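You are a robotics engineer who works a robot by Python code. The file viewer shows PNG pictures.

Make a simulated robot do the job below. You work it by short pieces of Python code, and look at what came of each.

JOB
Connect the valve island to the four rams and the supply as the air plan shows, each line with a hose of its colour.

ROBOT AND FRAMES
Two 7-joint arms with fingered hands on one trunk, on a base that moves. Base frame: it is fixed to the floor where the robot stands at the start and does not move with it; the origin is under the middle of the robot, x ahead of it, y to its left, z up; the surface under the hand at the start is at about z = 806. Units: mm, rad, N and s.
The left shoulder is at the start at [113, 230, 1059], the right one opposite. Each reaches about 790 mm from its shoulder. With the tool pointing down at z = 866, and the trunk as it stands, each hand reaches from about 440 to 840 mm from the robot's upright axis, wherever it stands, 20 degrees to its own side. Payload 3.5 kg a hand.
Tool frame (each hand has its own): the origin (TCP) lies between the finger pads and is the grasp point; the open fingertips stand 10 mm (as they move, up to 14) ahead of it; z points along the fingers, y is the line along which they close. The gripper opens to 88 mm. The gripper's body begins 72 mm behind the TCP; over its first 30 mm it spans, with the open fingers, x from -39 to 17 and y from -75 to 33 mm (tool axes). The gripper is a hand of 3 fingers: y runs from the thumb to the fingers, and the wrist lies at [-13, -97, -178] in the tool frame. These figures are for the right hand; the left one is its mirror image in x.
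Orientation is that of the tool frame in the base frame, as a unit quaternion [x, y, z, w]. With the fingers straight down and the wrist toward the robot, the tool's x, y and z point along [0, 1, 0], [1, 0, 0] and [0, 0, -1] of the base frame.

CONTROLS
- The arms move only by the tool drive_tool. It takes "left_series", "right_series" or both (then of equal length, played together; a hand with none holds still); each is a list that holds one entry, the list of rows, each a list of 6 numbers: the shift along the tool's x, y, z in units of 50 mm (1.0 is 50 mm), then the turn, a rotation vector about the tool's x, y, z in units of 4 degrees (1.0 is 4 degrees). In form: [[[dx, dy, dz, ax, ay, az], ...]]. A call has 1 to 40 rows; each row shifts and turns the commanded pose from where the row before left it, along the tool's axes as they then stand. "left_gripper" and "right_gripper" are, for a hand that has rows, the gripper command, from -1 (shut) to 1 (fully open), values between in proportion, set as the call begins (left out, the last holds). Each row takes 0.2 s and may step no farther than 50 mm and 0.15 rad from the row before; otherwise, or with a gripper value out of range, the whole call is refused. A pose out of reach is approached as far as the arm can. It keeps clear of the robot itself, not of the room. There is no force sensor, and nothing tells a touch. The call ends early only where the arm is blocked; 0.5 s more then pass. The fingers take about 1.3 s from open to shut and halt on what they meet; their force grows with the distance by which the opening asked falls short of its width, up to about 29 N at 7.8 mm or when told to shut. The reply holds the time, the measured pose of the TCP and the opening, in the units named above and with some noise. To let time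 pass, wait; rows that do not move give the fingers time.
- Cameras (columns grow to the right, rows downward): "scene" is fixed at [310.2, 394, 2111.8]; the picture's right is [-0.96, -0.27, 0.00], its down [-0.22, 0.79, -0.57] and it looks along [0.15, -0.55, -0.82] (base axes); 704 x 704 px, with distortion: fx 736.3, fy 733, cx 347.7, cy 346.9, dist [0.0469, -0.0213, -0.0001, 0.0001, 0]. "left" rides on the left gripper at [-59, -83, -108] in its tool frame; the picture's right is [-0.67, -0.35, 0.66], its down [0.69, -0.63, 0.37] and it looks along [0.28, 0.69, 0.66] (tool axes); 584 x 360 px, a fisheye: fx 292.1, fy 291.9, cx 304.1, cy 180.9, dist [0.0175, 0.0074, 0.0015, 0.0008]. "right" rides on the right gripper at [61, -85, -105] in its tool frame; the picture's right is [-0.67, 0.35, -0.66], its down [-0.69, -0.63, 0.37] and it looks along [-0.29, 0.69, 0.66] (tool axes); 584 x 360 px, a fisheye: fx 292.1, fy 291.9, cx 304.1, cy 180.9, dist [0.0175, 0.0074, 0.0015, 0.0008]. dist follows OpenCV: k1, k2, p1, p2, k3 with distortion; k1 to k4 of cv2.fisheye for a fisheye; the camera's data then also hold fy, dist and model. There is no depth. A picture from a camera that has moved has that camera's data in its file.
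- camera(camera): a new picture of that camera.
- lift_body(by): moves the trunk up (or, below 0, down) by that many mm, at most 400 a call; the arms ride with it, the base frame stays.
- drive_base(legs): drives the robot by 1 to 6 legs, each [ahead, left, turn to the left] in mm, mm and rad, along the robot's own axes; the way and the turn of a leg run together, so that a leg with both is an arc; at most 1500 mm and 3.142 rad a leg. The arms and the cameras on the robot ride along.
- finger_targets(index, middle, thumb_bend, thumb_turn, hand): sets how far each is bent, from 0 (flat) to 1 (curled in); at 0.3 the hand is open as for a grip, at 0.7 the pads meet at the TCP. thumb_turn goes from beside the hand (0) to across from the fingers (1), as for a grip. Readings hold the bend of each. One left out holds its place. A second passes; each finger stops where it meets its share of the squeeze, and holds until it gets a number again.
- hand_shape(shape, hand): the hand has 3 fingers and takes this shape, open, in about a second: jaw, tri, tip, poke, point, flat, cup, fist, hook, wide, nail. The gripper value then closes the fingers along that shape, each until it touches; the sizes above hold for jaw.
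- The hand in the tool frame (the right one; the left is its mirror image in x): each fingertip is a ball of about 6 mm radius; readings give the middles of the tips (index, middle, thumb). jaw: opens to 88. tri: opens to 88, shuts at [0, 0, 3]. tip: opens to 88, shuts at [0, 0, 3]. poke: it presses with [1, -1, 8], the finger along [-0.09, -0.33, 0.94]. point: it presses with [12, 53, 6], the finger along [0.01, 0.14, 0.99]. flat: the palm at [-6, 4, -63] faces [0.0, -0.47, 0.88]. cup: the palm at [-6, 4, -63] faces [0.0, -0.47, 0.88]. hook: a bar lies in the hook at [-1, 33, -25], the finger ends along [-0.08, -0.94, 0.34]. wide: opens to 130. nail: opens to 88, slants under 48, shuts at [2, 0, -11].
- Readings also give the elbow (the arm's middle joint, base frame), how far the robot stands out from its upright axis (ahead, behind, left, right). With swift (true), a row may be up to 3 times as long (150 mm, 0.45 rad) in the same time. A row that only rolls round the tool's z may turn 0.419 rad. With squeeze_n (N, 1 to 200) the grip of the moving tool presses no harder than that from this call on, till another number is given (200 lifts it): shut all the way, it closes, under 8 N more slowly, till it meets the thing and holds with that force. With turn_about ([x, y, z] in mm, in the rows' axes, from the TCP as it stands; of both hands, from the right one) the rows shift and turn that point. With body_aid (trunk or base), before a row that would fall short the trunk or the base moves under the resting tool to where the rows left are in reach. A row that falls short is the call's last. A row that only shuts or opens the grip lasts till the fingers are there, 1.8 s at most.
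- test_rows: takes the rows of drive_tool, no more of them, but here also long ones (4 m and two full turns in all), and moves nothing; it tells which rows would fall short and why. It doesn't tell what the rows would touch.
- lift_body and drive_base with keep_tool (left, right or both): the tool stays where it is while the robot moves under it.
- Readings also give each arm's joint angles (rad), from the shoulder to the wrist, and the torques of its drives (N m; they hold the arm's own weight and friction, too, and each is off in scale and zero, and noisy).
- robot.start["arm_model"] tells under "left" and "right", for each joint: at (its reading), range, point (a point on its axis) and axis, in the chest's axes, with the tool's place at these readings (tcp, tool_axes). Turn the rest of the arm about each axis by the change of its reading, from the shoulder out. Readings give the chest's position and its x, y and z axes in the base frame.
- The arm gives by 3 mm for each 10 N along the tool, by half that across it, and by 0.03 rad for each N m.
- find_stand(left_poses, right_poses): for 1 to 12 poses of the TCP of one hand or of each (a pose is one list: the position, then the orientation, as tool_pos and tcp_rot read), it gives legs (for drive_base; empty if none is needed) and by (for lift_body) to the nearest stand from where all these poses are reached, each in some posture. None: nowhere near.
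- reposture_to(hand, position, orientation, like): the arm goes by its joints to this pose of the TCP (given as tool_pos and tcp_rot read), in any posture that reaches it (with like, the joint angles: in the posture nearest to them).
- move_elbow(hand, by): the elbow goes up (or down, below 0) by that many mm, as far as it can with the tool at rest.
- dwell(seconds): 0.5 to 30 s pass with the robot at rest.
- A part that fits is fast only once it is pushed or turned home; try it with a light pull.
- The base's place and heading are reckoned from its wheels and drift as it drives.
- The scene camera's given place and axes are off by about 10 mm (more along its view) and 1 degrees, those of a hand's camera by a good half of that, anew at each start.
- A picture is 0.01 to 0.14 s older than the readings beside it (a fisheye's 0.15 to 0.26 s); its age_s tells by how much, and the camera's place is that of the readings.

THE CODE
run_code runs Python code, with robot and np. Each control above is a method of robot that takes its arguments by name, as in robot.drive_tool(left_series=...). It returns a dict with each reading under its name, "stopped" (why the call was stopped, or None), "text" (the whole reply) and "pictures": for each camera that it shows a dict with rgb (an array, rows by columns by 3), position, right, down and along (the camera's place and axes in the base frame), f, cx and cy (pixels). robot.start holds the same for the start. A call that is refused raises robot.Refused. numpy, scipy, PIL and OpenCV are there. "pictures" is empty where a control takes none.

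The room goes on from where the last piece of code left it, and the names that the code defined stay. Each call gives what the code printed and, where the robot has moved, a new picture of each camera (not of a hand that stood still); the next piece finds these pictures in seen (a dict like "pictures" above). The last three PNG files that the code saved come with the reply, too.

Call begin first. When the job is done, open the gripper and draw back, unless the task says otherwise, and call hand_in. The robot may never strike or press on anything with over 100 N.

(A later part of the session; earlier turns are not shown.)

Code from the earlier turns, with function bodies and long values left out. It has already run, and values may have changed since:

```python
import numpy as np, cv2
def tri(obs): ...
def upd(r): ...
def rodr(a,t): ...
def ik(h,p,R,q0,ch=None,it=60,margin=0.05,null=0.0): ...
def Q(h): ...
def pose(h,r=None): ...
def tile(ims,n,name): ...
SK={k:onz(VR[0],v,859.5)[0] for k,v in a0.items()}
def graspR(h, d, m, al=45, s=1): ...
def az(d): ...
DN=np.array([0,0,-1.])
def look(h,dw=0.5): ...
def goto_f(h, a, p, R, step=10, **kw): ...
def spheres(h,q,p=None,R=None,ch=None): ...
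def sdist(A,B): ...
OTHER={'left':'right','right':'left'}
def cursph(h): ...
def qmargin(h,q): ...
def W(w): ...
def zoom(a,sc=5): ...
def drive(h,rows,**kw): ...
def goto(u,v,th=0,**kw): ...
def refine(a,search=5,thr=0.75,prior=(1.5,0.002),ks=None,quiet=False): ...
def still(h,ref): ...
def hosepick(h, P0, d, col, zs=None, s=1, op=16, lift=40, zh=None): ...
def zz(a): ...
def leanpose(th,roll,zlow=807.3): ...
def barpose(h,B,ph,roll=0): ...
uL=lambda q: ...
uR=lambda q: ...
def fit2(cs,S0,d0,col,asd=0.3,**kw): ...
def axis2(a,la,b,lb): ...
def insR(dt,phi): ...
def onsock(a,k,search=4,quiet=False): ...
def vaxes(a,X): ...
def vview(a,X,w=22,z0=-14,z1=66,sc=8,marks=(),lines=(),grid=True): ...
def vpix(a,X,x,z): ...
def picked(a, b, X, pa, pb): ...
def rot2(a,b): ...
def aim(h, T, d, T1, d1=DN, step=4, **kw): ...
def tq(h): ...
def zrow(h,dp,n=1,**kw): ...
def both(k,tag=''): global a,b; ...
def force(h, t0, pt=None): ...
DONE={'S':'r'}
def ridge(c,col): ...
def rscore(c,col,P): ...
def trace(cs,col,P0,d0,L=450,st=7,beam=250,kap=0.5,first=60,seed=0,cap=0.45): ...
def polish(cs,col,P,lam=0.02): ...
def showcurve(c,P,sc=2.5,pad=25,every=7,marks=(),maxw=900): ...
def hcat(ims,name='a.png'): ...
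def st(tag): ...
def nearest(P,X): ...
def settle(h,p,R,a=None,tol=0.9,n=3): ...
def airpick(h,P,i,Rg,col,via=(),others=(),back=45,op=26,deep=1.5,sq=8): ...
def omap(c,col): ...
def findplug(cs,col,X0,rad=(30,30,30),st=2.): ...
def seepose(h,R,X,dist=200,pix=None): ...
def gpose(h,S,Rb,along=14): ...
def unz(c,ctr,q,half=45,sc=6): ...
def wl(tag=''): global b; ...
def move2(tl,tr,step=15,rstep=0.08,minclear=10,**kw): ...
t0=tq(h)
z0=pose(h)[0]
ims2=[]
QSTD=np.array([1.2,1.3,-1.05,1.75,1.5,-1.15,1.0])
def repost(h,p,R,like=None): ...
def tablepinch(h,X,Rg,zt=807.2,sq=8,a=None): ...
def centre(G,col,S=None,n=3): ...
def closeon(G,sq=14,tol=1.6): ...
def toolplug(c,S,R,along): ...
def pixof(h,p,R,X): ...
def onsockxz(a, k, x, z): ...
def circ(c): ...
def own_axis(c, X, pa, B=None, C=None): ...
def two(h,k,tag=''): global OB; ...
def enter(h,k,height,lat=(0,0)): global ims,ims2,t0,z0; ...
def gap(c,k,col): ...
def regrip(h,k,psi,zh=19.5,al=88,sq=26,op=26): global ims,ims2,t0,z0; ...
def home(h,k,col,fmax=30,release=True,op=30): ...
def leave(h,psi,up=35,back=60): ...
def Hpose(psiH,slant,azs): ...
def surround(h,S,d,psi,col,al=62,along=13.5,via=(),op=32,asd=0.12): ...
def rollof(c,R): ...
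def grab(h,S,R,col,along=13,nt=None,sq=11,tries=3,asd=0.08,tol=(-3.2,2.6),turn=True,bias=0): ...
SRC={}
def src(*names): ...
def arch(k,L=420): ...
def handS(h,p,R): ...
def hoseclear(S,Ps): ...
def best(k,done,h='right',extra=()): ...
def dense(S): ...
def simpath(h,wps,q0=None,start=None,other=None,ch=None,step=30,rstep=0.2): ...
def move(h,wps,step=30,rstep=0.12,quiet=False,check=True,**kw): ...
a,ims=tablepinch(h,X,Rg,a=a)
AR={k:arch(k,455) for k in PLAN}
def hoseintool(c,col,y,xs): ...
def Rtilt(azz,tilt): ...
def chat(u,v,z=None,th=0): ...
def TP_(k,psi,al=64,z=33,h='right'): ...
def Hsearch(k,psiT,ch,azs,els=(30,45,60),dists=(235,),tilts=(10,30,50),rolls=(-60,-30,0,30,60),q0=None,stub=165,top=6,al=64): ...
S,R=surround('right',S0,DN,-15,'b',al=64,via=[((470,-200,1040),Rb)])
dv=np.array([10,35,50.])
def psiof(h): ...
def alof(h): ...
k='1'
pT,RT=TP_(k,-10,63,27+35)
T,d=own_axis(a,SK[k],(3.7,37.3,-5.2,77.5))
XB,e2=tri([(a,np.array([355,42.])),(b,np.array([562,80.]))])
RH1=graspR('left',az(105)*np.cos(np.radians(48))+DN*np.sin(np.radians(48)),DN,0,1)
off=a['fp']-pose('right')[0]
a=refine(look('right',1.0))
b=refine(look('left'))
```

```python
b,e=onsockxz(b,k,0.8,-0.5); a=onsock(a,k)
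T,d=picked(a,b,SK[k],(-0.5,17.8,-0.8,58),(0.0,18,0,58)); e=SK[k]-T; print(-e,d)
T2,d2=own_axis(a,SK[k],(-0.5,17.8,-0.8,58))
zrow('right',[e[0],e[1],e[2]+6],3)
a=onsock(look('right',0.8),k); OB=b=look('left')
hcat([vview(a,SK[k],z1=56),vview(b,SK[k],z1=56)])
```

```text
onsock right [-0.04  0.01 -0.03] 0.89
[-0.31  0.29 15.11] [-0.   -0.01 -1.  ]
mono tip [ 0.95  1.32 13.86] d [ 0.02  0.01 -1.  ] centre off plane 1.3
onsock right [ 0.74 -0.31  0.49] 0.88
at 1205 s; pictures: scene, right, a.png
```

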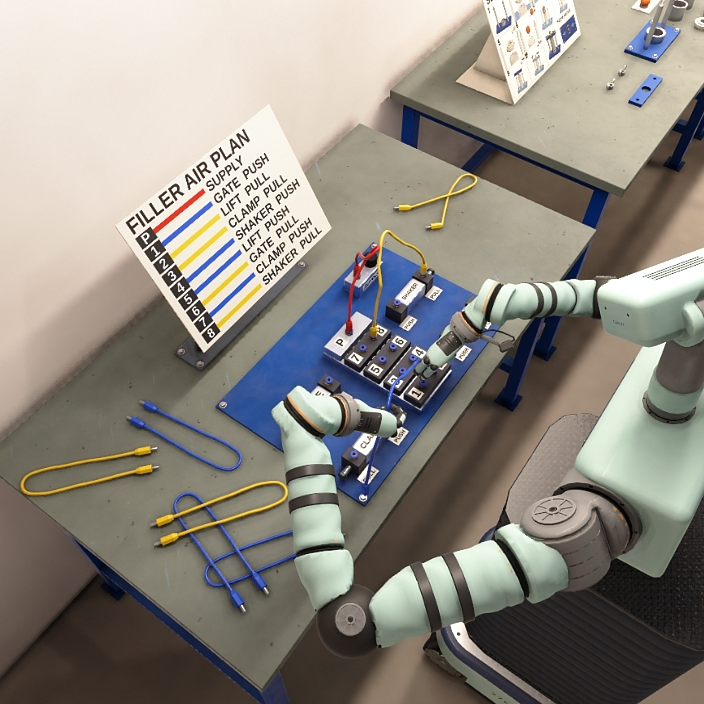

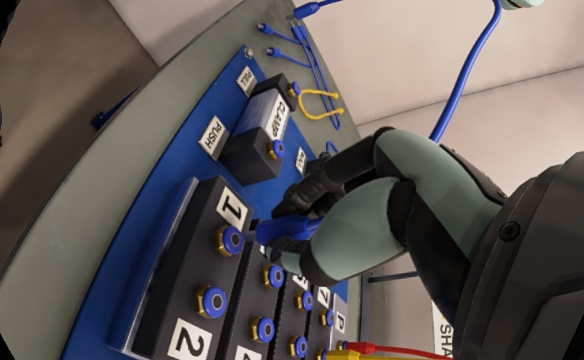

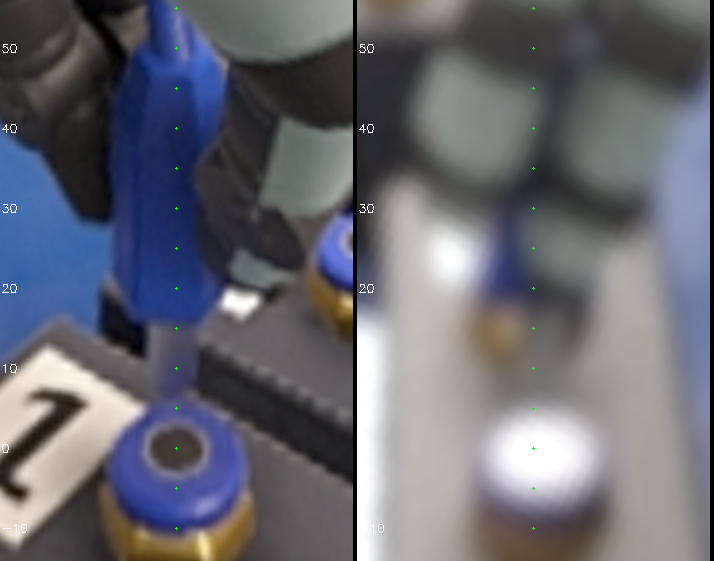

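```python
code='''
def regrip(h,k,psi,zh=31,al=86,sq=12,op=26,vc=(0,0.8,3.)):
    global t0,z0,ims,ims2
    sg=1 if h=='right' else -1; Rv=graspR(h,DN,az(psi),al,1); VC=np.array(vc)*[sg,1,1]
    drive(h,[[0]*6]*2,grip=W(op),squeeze_n=200); c=locate(h,k); pg=SK[k]+[0,0,zh]-Rv@VC
    goto_f(h,c,pg,Rv,step=4,rstep=0.06,quiet=True,check='soft')
    for i in range(3):
        c=locate(h,k); e=pg-c['fp']
        if np.linalg.norm(e[:2])<0.7 and abs(e[2])<1.5: break
        zrow(h,e,1)
    print('regrip err',-e); ims=[vview(c,SK[k],z1=48,w=16,sc=6)]; ims2=[]
    if OB is not None: ims2.append(vview(still(OTHER[h],OB),SK[k],z1=48,w=16,sc=6))
    t0=tq(h); z0=pose(h)[0]; drive(h,[[0]*6],grip=-1,squeeze_n=sq); return two(h,k,'shut')
def locate(h,k,dw=0.5):
    # camera corrected on the free sockets in view (the covered one misleads)
    ks=[x for x in SK if x!=k and x not in DONE]; a=look(h,dw); c=refine(a,ks=ks,quiet=True); return c
def two(h,k,tag=''):
    global OB
    o=OTHER[h]; c=locate(h,k); F=force(h,t0)
    print(tag,'dp',pose(h)[0]-z0,'F',F.round(1),c['tips'].ravel())
    ims.append(vview(c,SK[k],z1=48,w=16,sc=6))
    if OB is not None: OB=still(o,OB); ims2.append(vview(OB,SK[k],z1=48,w=16,sc=6))
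    return c,F
'''
open('lib39.py','w').write(code); exec(code)
c=locate('right',k); print(c['fp']-pose('right')[0],a['fp']-pose('right')[0], c['position']-a['position'])
OB,_=onsockxz(b,k,0.8,-0.5)
ee=vaxes(a,SK[k])[0]
enter('right','1',6.2,(0.4*ee)[:2]); zrow('right',[0,0,-2.5],2); c,F=two('right',k,'in 11'); tile(ims+ims2,len(ims),'a.png')
```

```text
[ 2.9   0.39 -0.45] [ 1.91 -0.3   0.61] [ 1.04  0.47 -1.21]
in 3 dp [ 1.44  0.43 -9.8 ] F [-0.5 -0.1  0.9] [ 7.2 10.2  3.4 -7.8  4.9  2.   0.7 -9.7  0.8]
in 9 dp [  0.22  -0.02 -14.1 ] F [ 0.4 -0.   4.4] [  7.2  10.2   3.4  -7.8   4.9   2.   -0.3 -10.4   0.5]
in 11 dp [  1.13  -0.75 -15.5 ] F [0.3 0.1 8. ] [  7.2  10.2   3.4  -7.8   4.9   2.   -0.3 -10.4   0.5]
at 1210 s; pictures: scene, right, a.png
```

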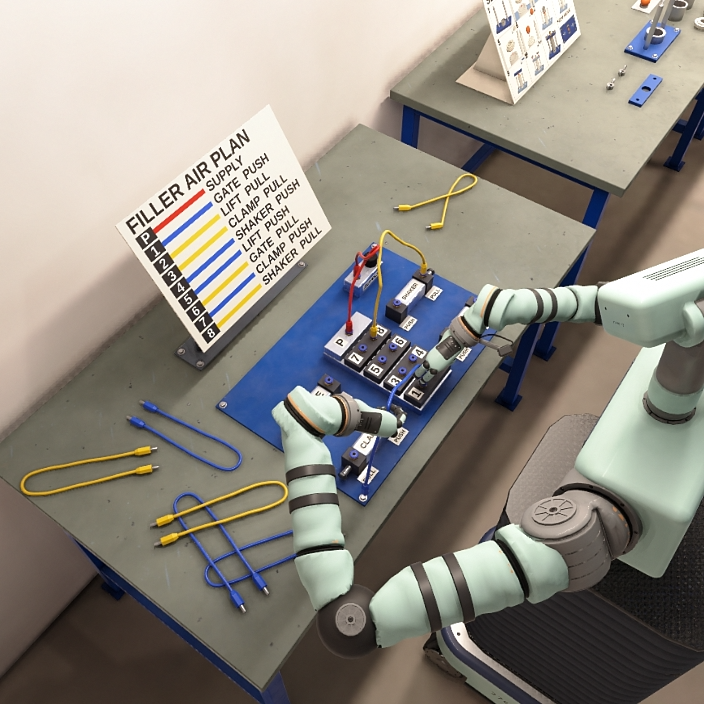

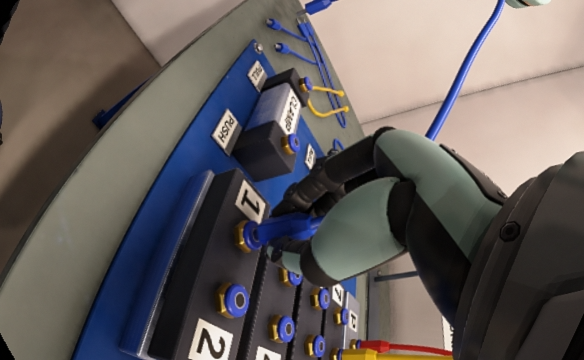

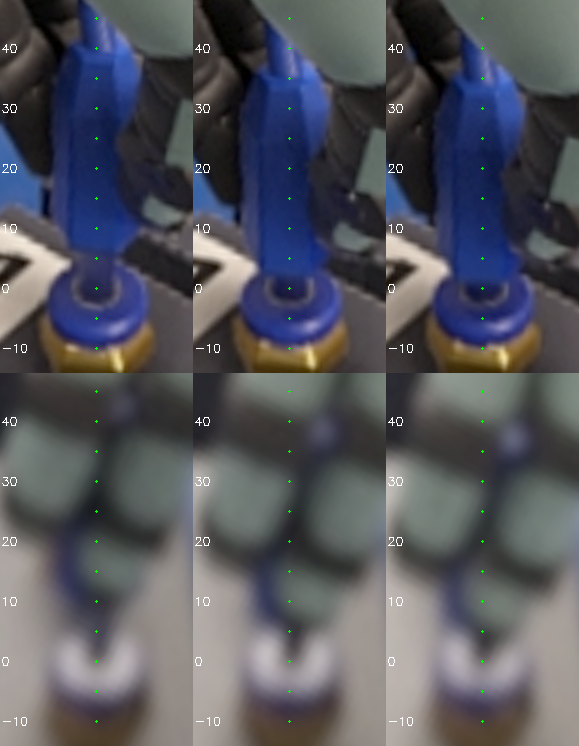

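```python
c,F=regrip('right','1',-10,zh=32,sq=12)
tile(ims+ims2,len(ims),'a.png')
```

```text
regrip err [-0.64  0.13 -1.14]
shut dp [-1.45  0.74  0.8 ] F [-1.9  1.2  2.1] [ 7.1  1.1  2.3 -7.7 14.2  3.8 -0.4 -3.3  1.1]
at 1217 s; pictures: scene, right, a.png
```

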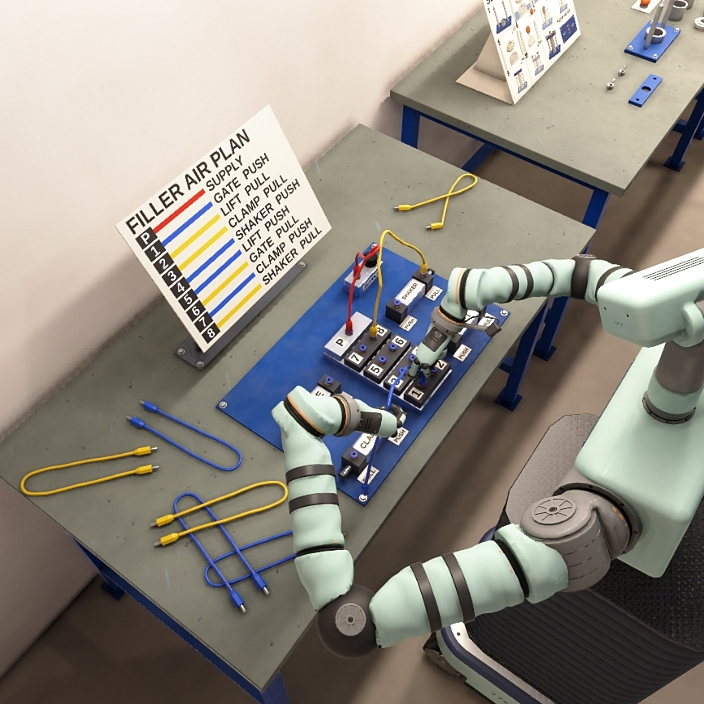

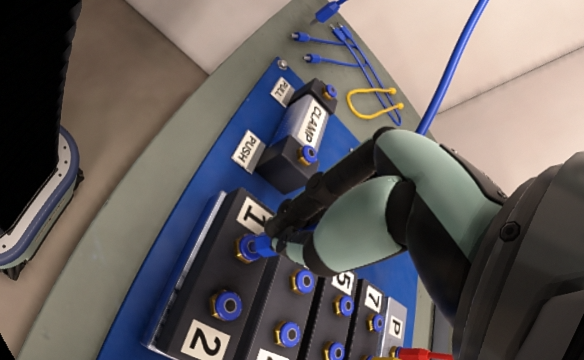

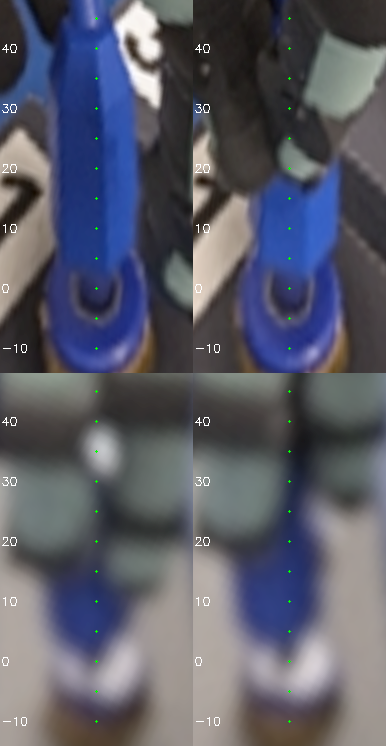

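```python
move('left',[((478,170,1080),None)],step=8,quiet=True); OB=look('left')
c,F=two('right',k,'slack')
zrow('right',[0,0,-4],2); c,F=two('right',k,'dn4')
if F[2]<7: zrow('right',[0,0,-3.5],2); c,F=two('right',k,'dn7')
tile(ims+ims2,len(ims),'a.png')
```

```text
slack dp [-1.25  0.5   0.9 ] F [-1.1  0.7  2.5] [ 7.1  1.1  2.3 -7.7 14.2  3.8 -0.4 -3.3  1.1]
dn4 dp [-1.57  0.49  0.1 ] F [-0.8  0.7  7.7] [ 7.2 -0.8  1.9 -7.4 14.2  2.5 -0.6 -6.5  1.4]
at 1222 s; pictures: scene, left, a.png
```

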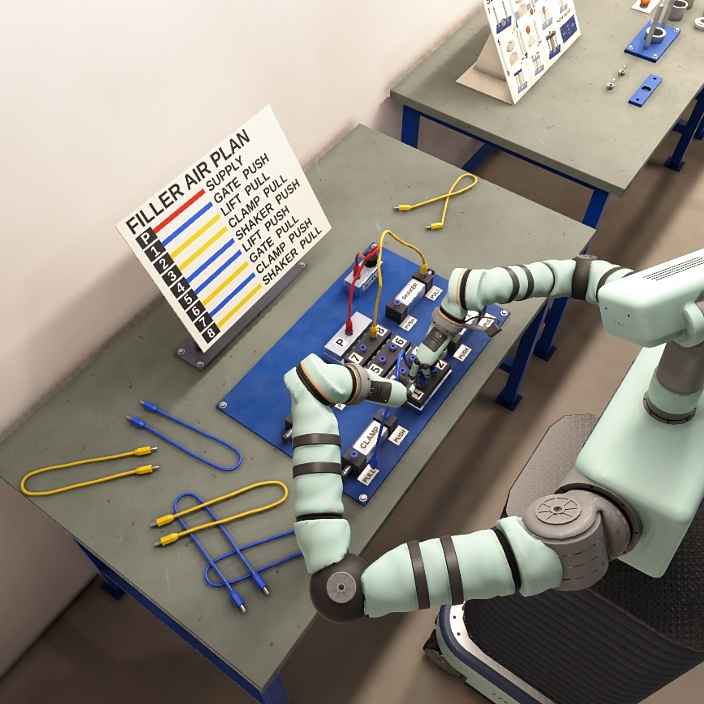

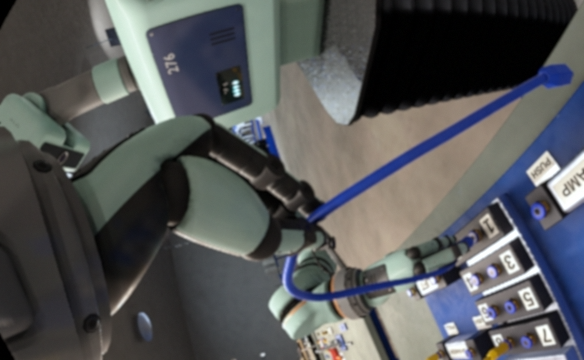

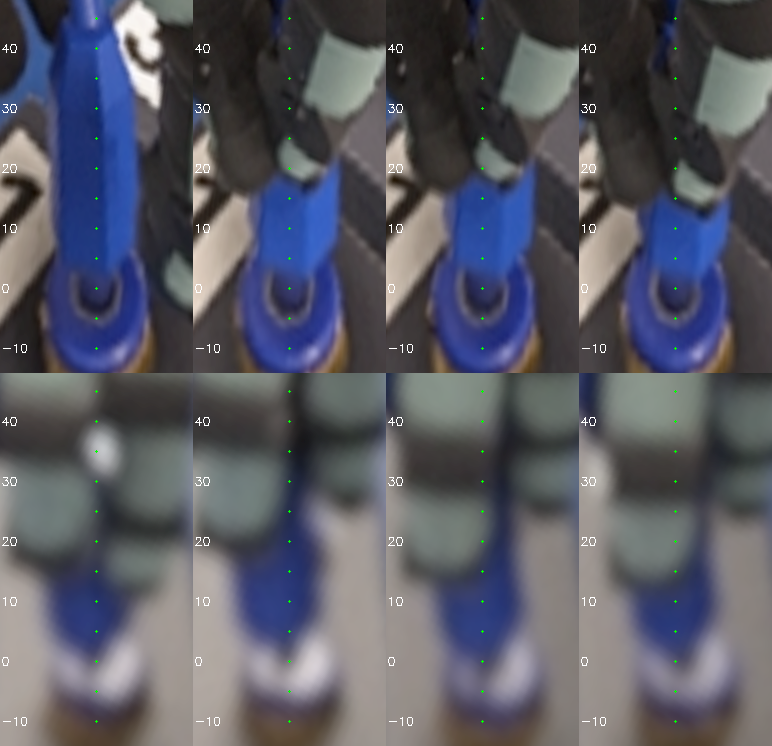

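```python
zrow('right',[0,0,3],1); drive('right',[[0]*6]*2,grip=W(30),squeeze_n=200)
a=locate('right',k,1.0); OB=b=look('left')
print(a['fp']-SK[k], a['position']-SK[k], b['position']-SK[k])
hcat([vview(a,SK[k],z1=56),vview(b,SK[k],z1=56),zoom(a,4)])
```

```text
[-0.9  -0.9  33.49] [-79.83 -73.53 147.99] [ 28.36 297.81 246.1 ]
at 1225 s; pictures: scene, right, a.png
```

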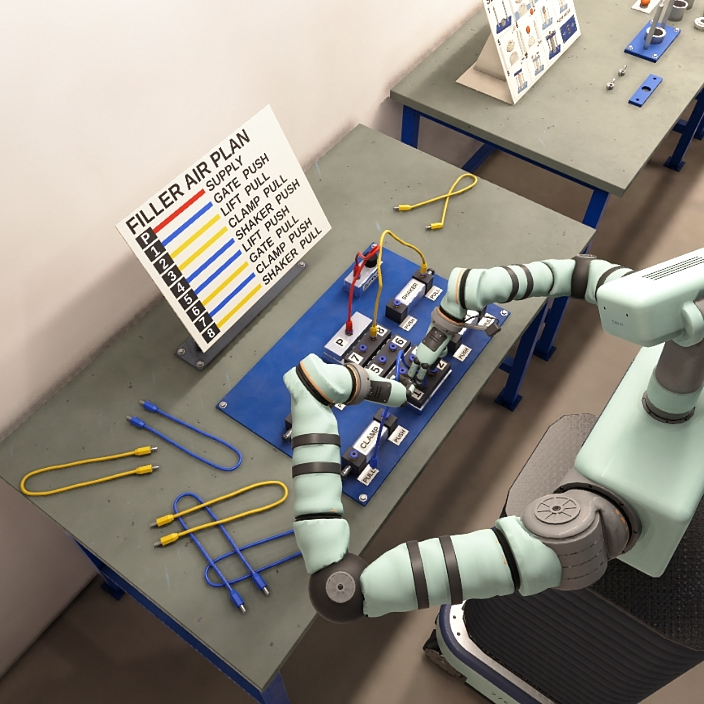

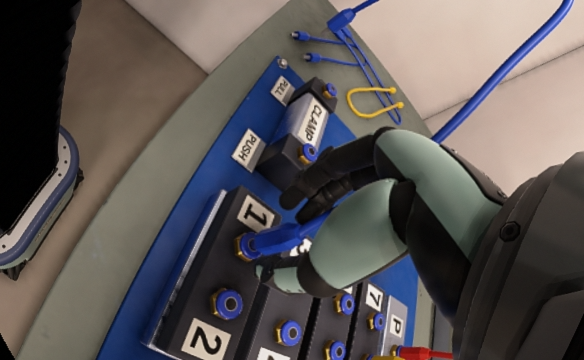

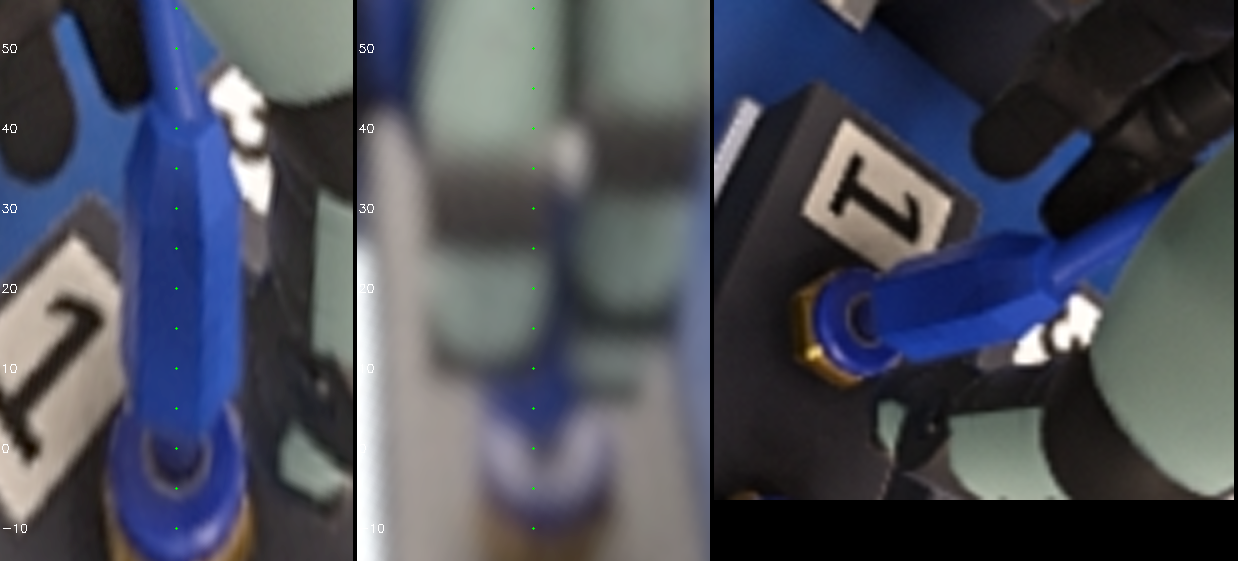

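```python
h='right'; Rv=graspR(h,DN,az(-10),86,1); offp=4.5*az(43)
pg=SK[k]+offp+[0,0,31]-Rv@np.array([0,0.8,3.]); c=a
for i in range(3):
    e=pg-c['fp']
    if np.linalg.norm(e[:2])<0.6 and abs(e[2])<1.2: break
    zrow(h,e,2); c=locate(h,k)
print(c['fp']-pg); ims=[vview(c,SK[k],z1=48,w=16,sc=6)]; ims2=[vview(look('left'),SK[k],z1=48,w=16,sc=6)]
t0=tq(h); z0=pose(h)[0]; drive(h,[[0]*6],grip=-1,squeeze_n=11); c,F=two(h,k,'shut')
tile(ims+ims2,len(ims),'a.png')
```

```text
[-0.3  -0.45  0.18]
shut dp [ 0.42 -1.13  1.  ] F [1.1 1.2 2. ] [  6.6   8.5   3.2  -7.5   5.7   3.3   0.4 -10.6   3.5]
at 1229 s; pictures: scene, right, a.png
```

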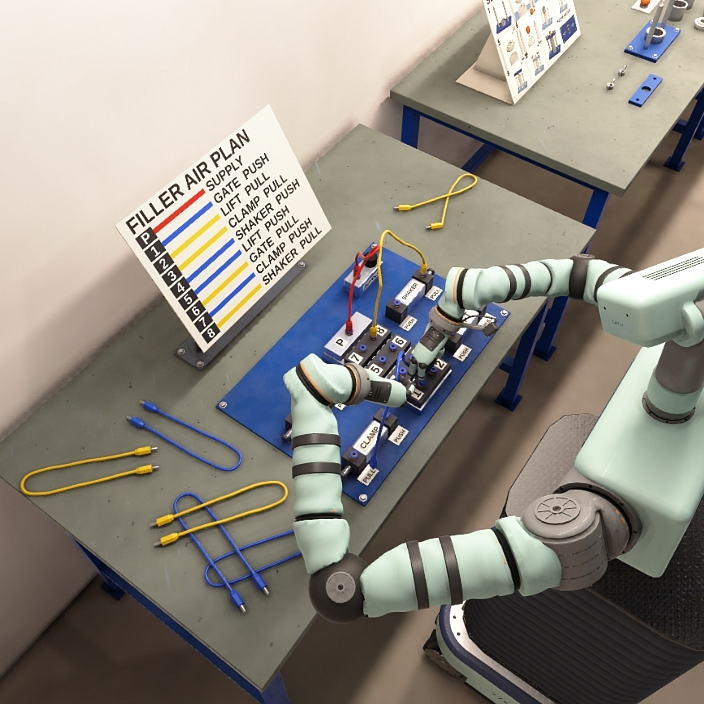

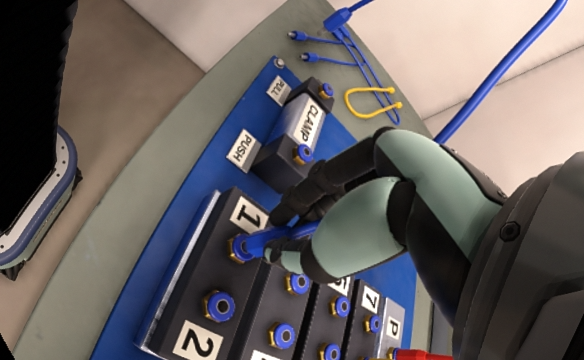

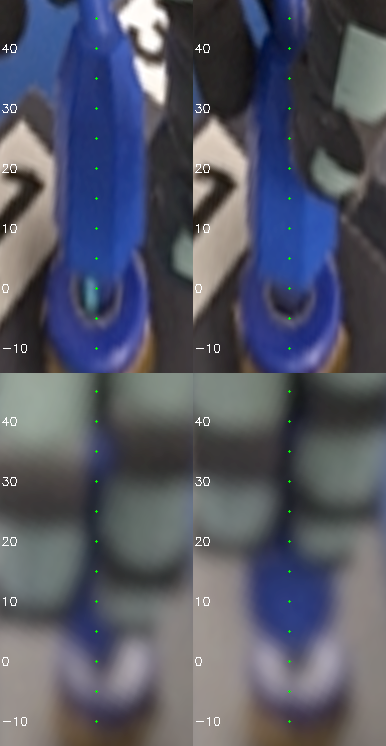

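```python
code='''
def onaxis(h,k,c):
    C=c['fp']+c['fR']@circ(c); e=SK[k]-C; e[2]=0; return e,C[2]-SK[k][2]
def press(h,k,fmax=28,n=10,dz=3,depth=-12):
    log=[]; Fp=0
    for i in range(n):
        F=force(h,t0); zrow(h,[F[0]*0.15,F[1]*0.15,-dz],2); upd(robot.dwell(seconds=0.5)); F=force(h,t0); z=pose(h)[0][2]-z0[2]
        log.append('%.1f/%.0fN(%.0f,%.0f)'%(z,F[2],F[0],F[1]))
        if F[2]>fmax or z<depth: break
    print('press',log); return two(h,k,'pressed')
'''
open('lib40.py','w').write(code); exec(code)
e,zc=onaxis(h,k,c); print(e,zc,circ(c))
zrow(h,e,2); c,F=two(h,k,'axis'); print(onaxis(h,k,c))
c,F=press(h,k,fmax=14,n=5); print(onaxis(h,k,c))
tile(ims+ims2,len(ims),'a.png')
```

```text
[-1.75 -2.12  0.  ] 31.610637652429887 [ 1.01 -0.24  3.33]
axis dp [-2.2  -1.56  0.7 ] F [2.7 2.4 3.2] [ 8.2  7.6  2.6 -8.1  5.9  4.   0.6 -9.2  2.8]
(array([-0.91, -2.14,  0.  ]), np.float64(31.710018755180613))
press ['-1.0/5N(2,1)', '-1.0/10N(3,2)', '-2.0/14N(1,0)']
pressed dp [-0.86  1.17 -2.  ] F [ 0.9  0.4 14.5] [  7.6   6.2   3.   -7.8   5.8   3.6   0.  -10.6   2.7]
(array([-2.08, -1.71,  0.  ]), np.float64(28.667791241155328))
at 1234 s; pictures: scene, right, a.png
```

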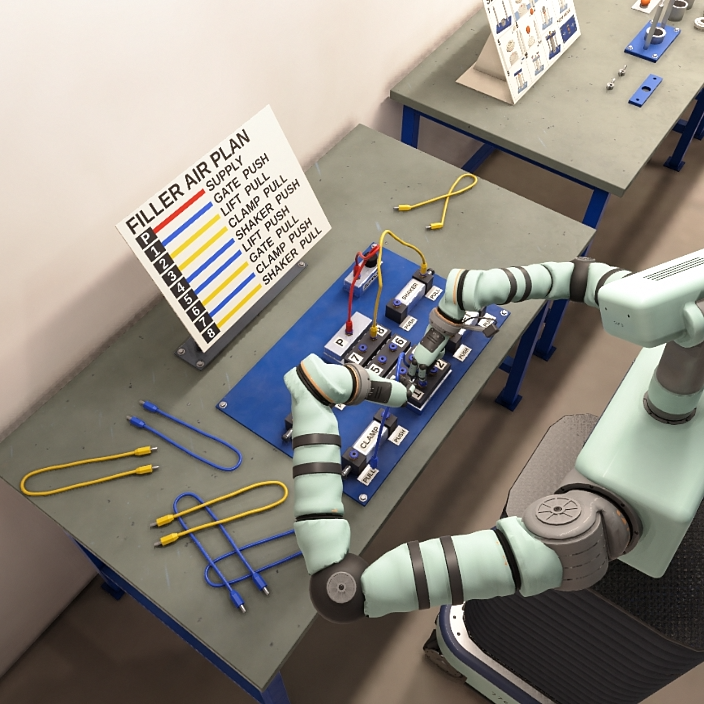

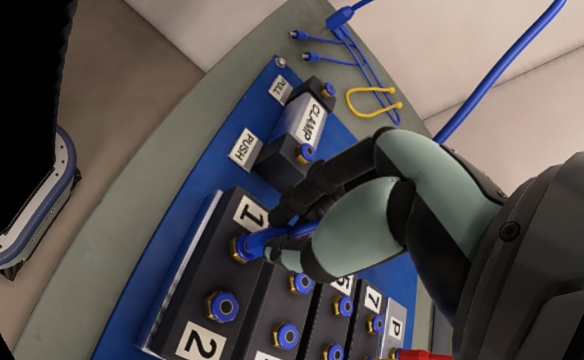

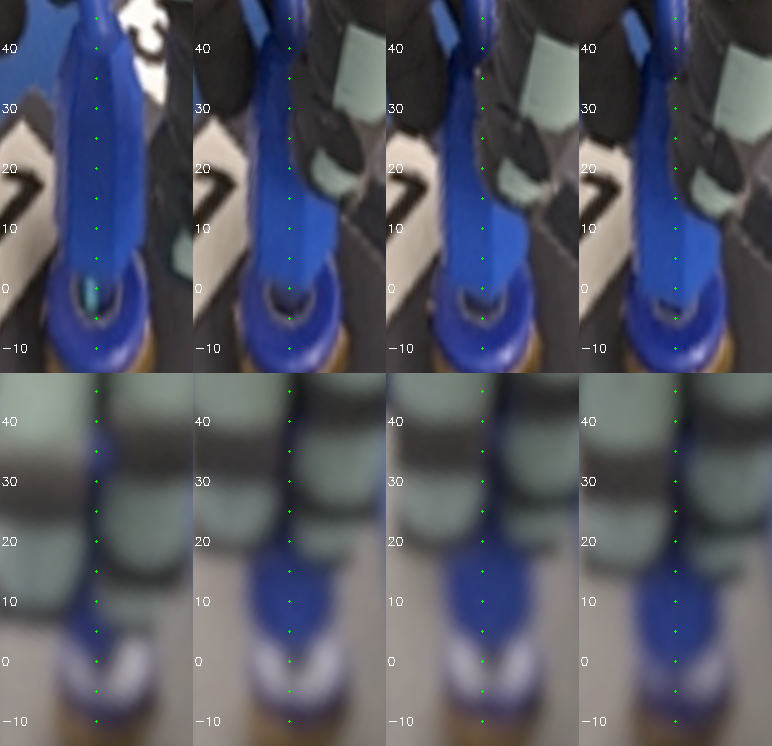

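```python
c,F=press(h,k,fmax=27,n=7,depth=-12); print(onaxis(h,k,c))
tile(ims[-3:]+ims2[-3:],3,'a.png')
```

```text
press ['-2.4/18N(-0,0)', '-7.1/15N(1,-0)', '-7.9/20N(0,0)', '-12.5/21N(0,-0)']
pressed dp [ -0.97   0.6  -12.5 ] F [-0.  -0.1 20.8] [  7.6   6.2   3.   -7.6   5.1   2.5   0.3 -11.2   2.9]
(array([-1.55, -0.89,  0.  ]), np.float64(18.825012636196334))
at 1240 s; pictures: scene, right, a.png
```

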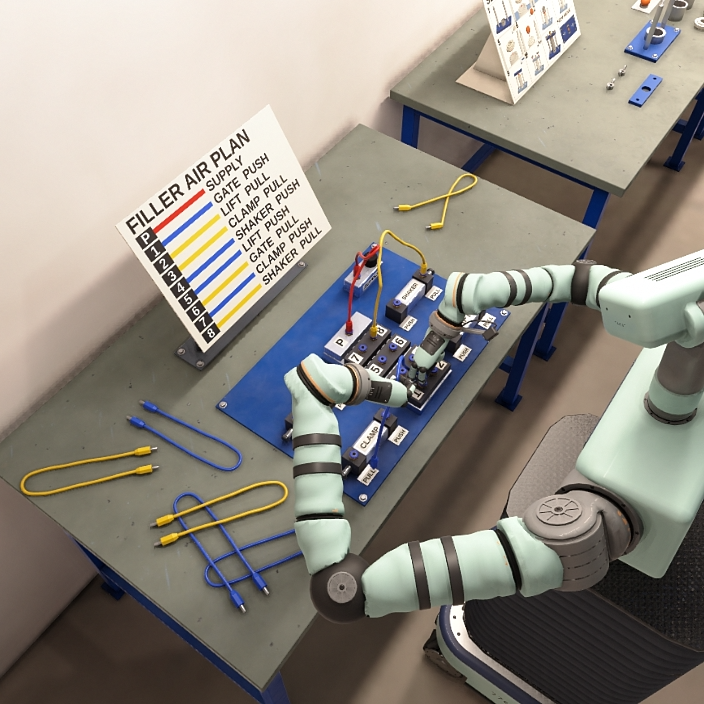

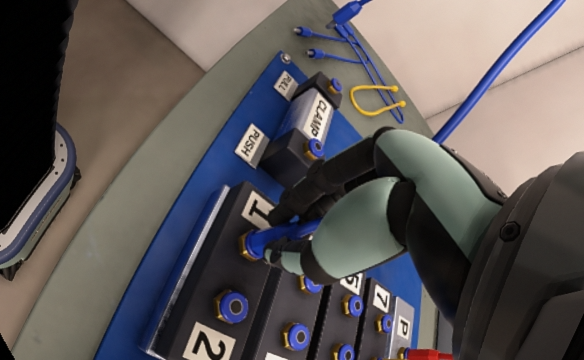

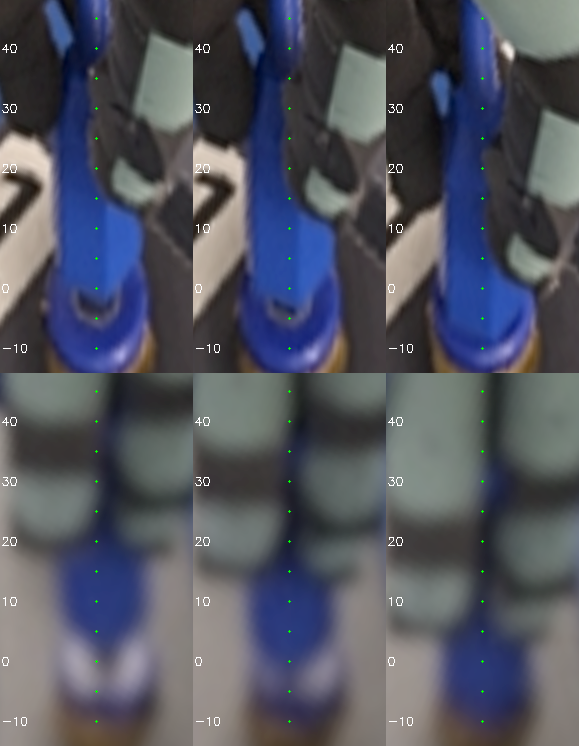

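```python
code='''
def pulltest(h,k,op=30,f=8):
    F=force(h,t0); zrow(h,[0,0,F[2]/1.7],4); upd(robot.dwell(seconds=0.5)); F=force(h,t0); za=pose(h)[0][2]; log=['%.1fN'%F[2]]
    for i in range(3):
        zrow(h,[0,0,np.clip((F[2]+f)/1.7,1,5)],2); upd(robot.dwell(seconds=0.5)); F=force(h,t0); log.append('%.1f/%.1fN'%(pose(h)[0][2]-za,F[2]))
        if F[2]<-f+1.5: break
    print('pull',log); c,F=two(h,k,'pull'); zrow(h,[0,0,F[2]/1.9],2)
    drive(h,[[0]*6]*2,grip=W(op),squeeze_n=200); return two(h,k,'open')
'''
open('lib41.py','w').write(code); exec(code)
c,F=pulltest(h,k); tile(ims[-3:]+ims2[-3:],3,'a.png')
```

```text
pull ['-4.9N', '2.2/-8.0N']
pull dp [-0.62 -0.34 -6.7 ] F [ 0.9 -1.6 -6.4] [  7.4   8.7   3.7  -6.4   6.6   3.4   0.1 -10.8   3.5]
open dp [ -1.16  -2.35 -11.3 ] F [0.6 1.3 0.9] [  6.8  21.5   3.   -7.6  20.4   3.1   0.8 -21.6   3.3]
at 1248 s; pictures: scene, right, a.png
```

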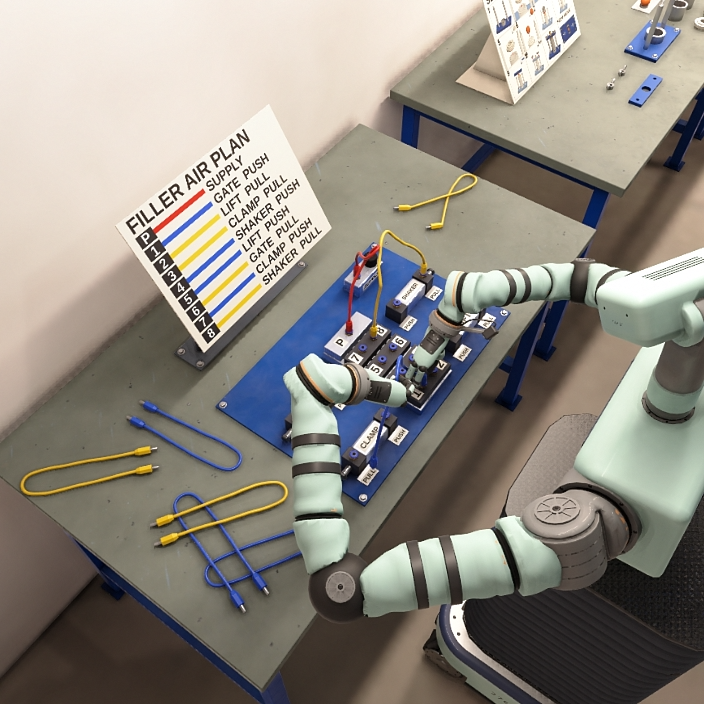

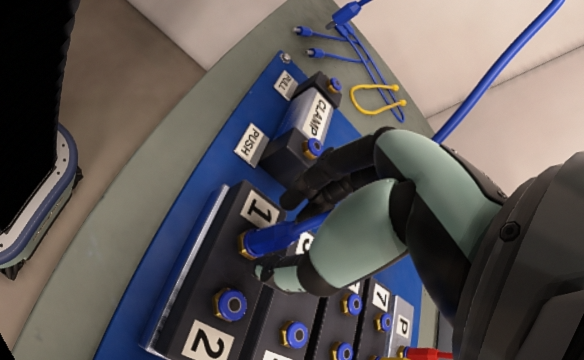

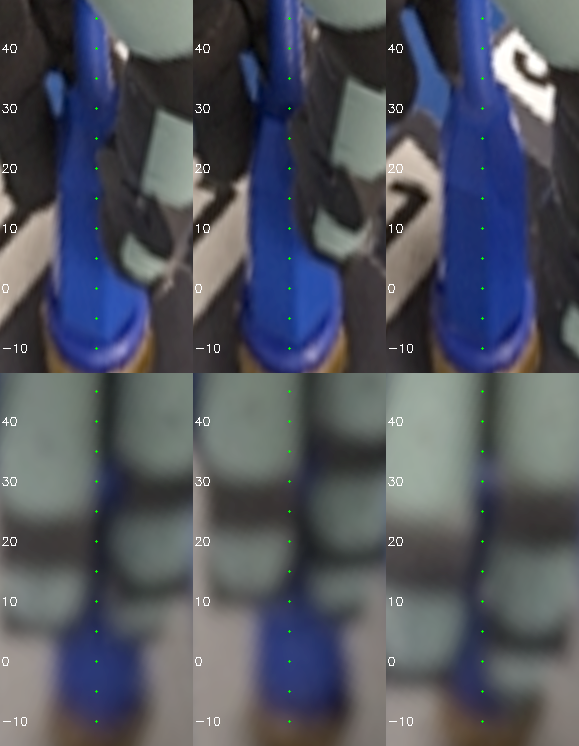

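```python
DONE['1']='b'
leave('right',-10,up=40,back=70)
def armclear(k,psi,ch,Ps,al=64,z=33,q0=None):
    p,R=TP_(k,psi,al,z); q,e,er=ik('right',p,R,QSTD if q0 is None else q0,ch,it=60,null=0.2); S=dense(spheres('right',q,p,R,ch))
    return 'e%.0f m%.2f h%.0f'%(e,qmargin('right',q),hoseclear(S,Ps))
Ps=[AR['1'][:-9],AR['8'],AR['P']]
for u,v,th in ((60,60,0),(60,160,0),(80,260,0),(80,360,0),(60,260,-15),(60,360,-15)):
    print(u,v,th,[(psi,armclear('Gs',psi,chat(u,v,th=th),Ps)) for psi in (-80,-65,-50,-35,10,25)])
```

```text
60 60 0 [(-80, 'e0 m0.46 h-1'), (-65, 'e0 m0.59 h-15'), (-50, 'e0 m0.69 h-27'), (-35, 'e0 m0.77 h-42'), (10, 'e0 m0.79 h-5'), (25, 'e0 m0.68 h-4')]
60 160 0 [(-80, 'e0 m0.81 h-9'), (-65, 'e0 m0.90 h-16'), (-50, 'e0 m0.98 h-26'), (-35, 'e0 m0.98 h-40'), (10, 'e0 m1.03 h-5'), (25, 'e0 m0.87 h-4')]
80 260 0 [(-80, 'e0 m0.88 h-8'), (-65, 'e0 m0.80 h-13'), (-50, 'e0 m0.76 h-21'), (-35, 'e0 m0.76 h-37'), (10, 'e0 m0.90 h-5'), (25, 'e0 m0.75 h-4')]
80 360 0 [(-80, 'e0 m0.78 h8'), (-65, 'e0 m0.73 h5'), (-50, 'e0 m0.72 h-7'), (-35, 'e0 m0.77 h-32'), (10, 'e0 m0.76 h-5'), (25, 'e0 m0.63 h-4')]
60 260 -15 [(-80, 'e0 m0.68 h8'), (-65, 'e0 m0.78 h5'), (-50, 'e0 m0.85 h-7'), (-35, 'e0 m0.90 h-32'), (10, 'e0 m0.71 h-5'), (25, 'e0 m0.37 h-4')]
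60 360 -15 [(-80, 'e0 m0.92 h8'), (-65, 'e0 m1.00 h5'), (-50, 'e0 m1.06 h-4'), (-35, 'e0 m1.09 h-32'), (10, 'e0 m0.70 h-18'), (25, 'e6 m0.25 h-24')]
at 1250 s; pictures: scene, right
```

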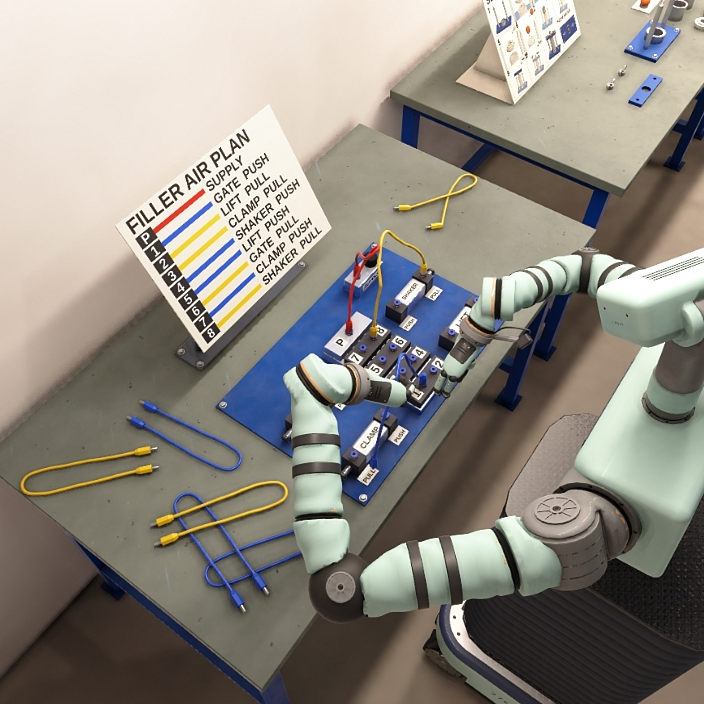

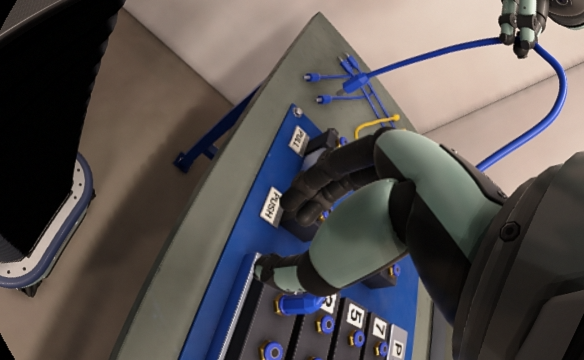

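```python
s_=SRC['edges'][1].replace("sc=np.where(O[:,:1]==0,np.maximum(-objn(Gd,col),0),","so=-objn(Gd,col)\n    if col=='b': so=np.maximum(so,1.8*(0.5*Gd[...,0]+0.5*Gd[...,1]-0.3*Gd[...,2]))\n    sc=np.where(O[:,:1]==0,np.maximum(so,0),")
open('lib42.py','w').write(s_); exec(s_)
def RHof(a_,t,ro=0):
    dH=az(a_)*np.cos(np.radians(t))+DN*np.sin(np.radians(t)); return rodr(dH,np.radians(ro))@graspR('left',dH,DN,0,1)
pH=np.array([552,125,1108.])
for ro in (-30,0,30):
    R_=RHof(70,32,ro); print(ro,R_[:,2],simpath('left',[(pH,R_)]))
    for v in (180,300):
        q,e,er=ik('left',pH,R_,Q('left'),chat(70,v),it=60,null=0.2); print('  ',v,'%.0f %.2f'%(e,qmargin('left',q)),q)
```

```text
-30 [ 0.31 -0.6  -0.73] {'err': 0.0, 'margin': 0.78, 'env': 229.13, 'other': 117.75, 'hose': 210.87, 'q': array([ 1.67,  0.92, -1.08,  1.51, -1.53,  1.89,  0.05])}
   180 0 1.04 [ 1.83  0.64 -1.22  1.36 -1.42  1.7   0.23]
   300 0 0.65 [ 1.96  0.25 -1.26  0.93 -1.4   1.69  0.19]
0 [-0.18 -0.5  -0.85] {'err': 0.07, 'margin': 0.13, 'env': 165.36, 'other': 120.31, 'hose': 201.67, 'q': array([ 1.98,  0.58, -1.73,  0.85, -1.57,  2.73, -0.96])}
   180 3 0.05 [ 2.09  0.18 -2.06  0.46 -1.26  2.81 -1.05]
   300 51 0.31 [ 2.08 -0.03 -1.59  0.34 -1.21  2.41 -0.5 ]
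30 [-0.63 -0.26 -0.73] {'err': 152.19, 'margin': 0.03, 'env': 107.05, 'other': 121.3, 'hose': 148.13, 'q': array([ 2.13,  0.58, -2.03,  0.98, -1.49,  2.83, -1.19])}
   180 63 0.05 [ 1.95  0.34 -1.63  0.83 -1.52  2.81 -0.84]
   300 86 0.05 [ 1.98  0.06 -1.6   0.46 -1.42  2.81 -0.75]
at 1250 s; pictures: none, as the robot has not moved
```

```python
move('left',[(pH,RHof(70,32,-30))],step=8,rstep=0.04)
Rb=graspR('right',DN,az(-45),64,1)
move('right',[((425,30,960),Rb)],step=15)
b=look('left'); a=look('right'); hcat([a['rgb'],b['rgb']])
print(sdist(cursph('right')+[10,240,0,0],cursph('left')))
```

```text
left at [ 551.11  124.02 1109.5 ] err [-0.89 -0.98  1.5 ] rot 0.3 w 0.0 margin 0.91
right at [425.75  31.45 958.2 ] err [ 0.75  1.45 -1.8 ] rot 0.2 w 29.7 margin 0.08
30.749809692972093
at 1256 s; pictures: scene, right, left, a.png
```

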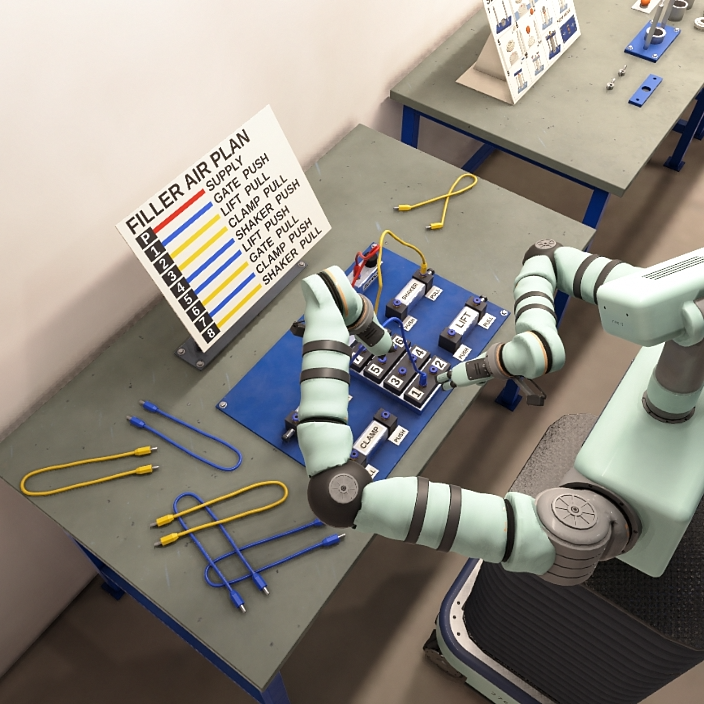

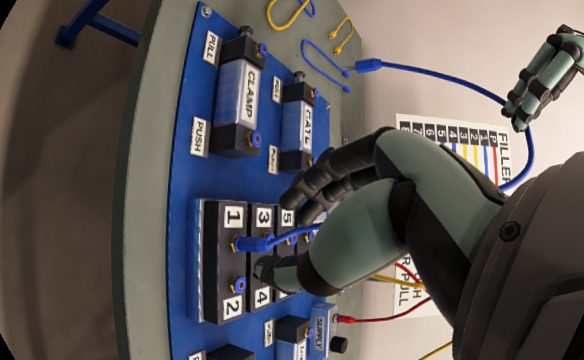

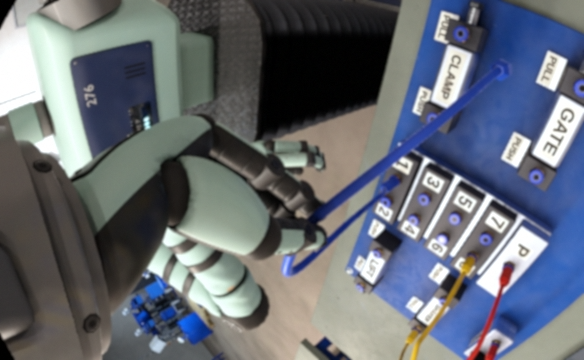

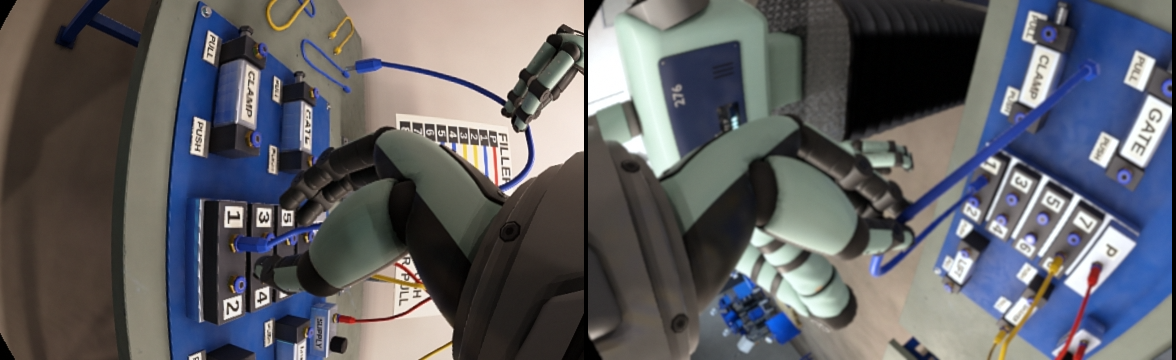

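```python
p0=pose('left')[0]
goto(70,290,0,keep_tool='left'); print(pose('left')[0]-p0,Q('left'),Q('right'))
a=look('right',1.5); b=look('left'); a=refine(a,search=12); b=refine(b,search=12)
hcat([a['rgb'],b['rgb']])
```

```text
base (array([ 71.5 , 290.48]), np.float64(-0.14148114571984297)) None
[-1.81  0.29 -0.2 ] [ 1.86  0.26 -1.07  1.   -1.64  1.8   0.23] [ 1.2   0.55 -1.12  2.44  1.46 -2.47  1.76]
right refine [('Cl', 0.9)] [ 1.17 -0.73  1.75] 0.02
left refine [('3', 0.84), ('5', 0.86), ('6', 0.75), ('7', 0.85), ('Gs', 0.91), ('Cs', 0.8), ('Cl', 0.9)] [ 3.16 -0.36 -0.18] 0.68
at 1264 s; pictures: scene, right, a.png
```

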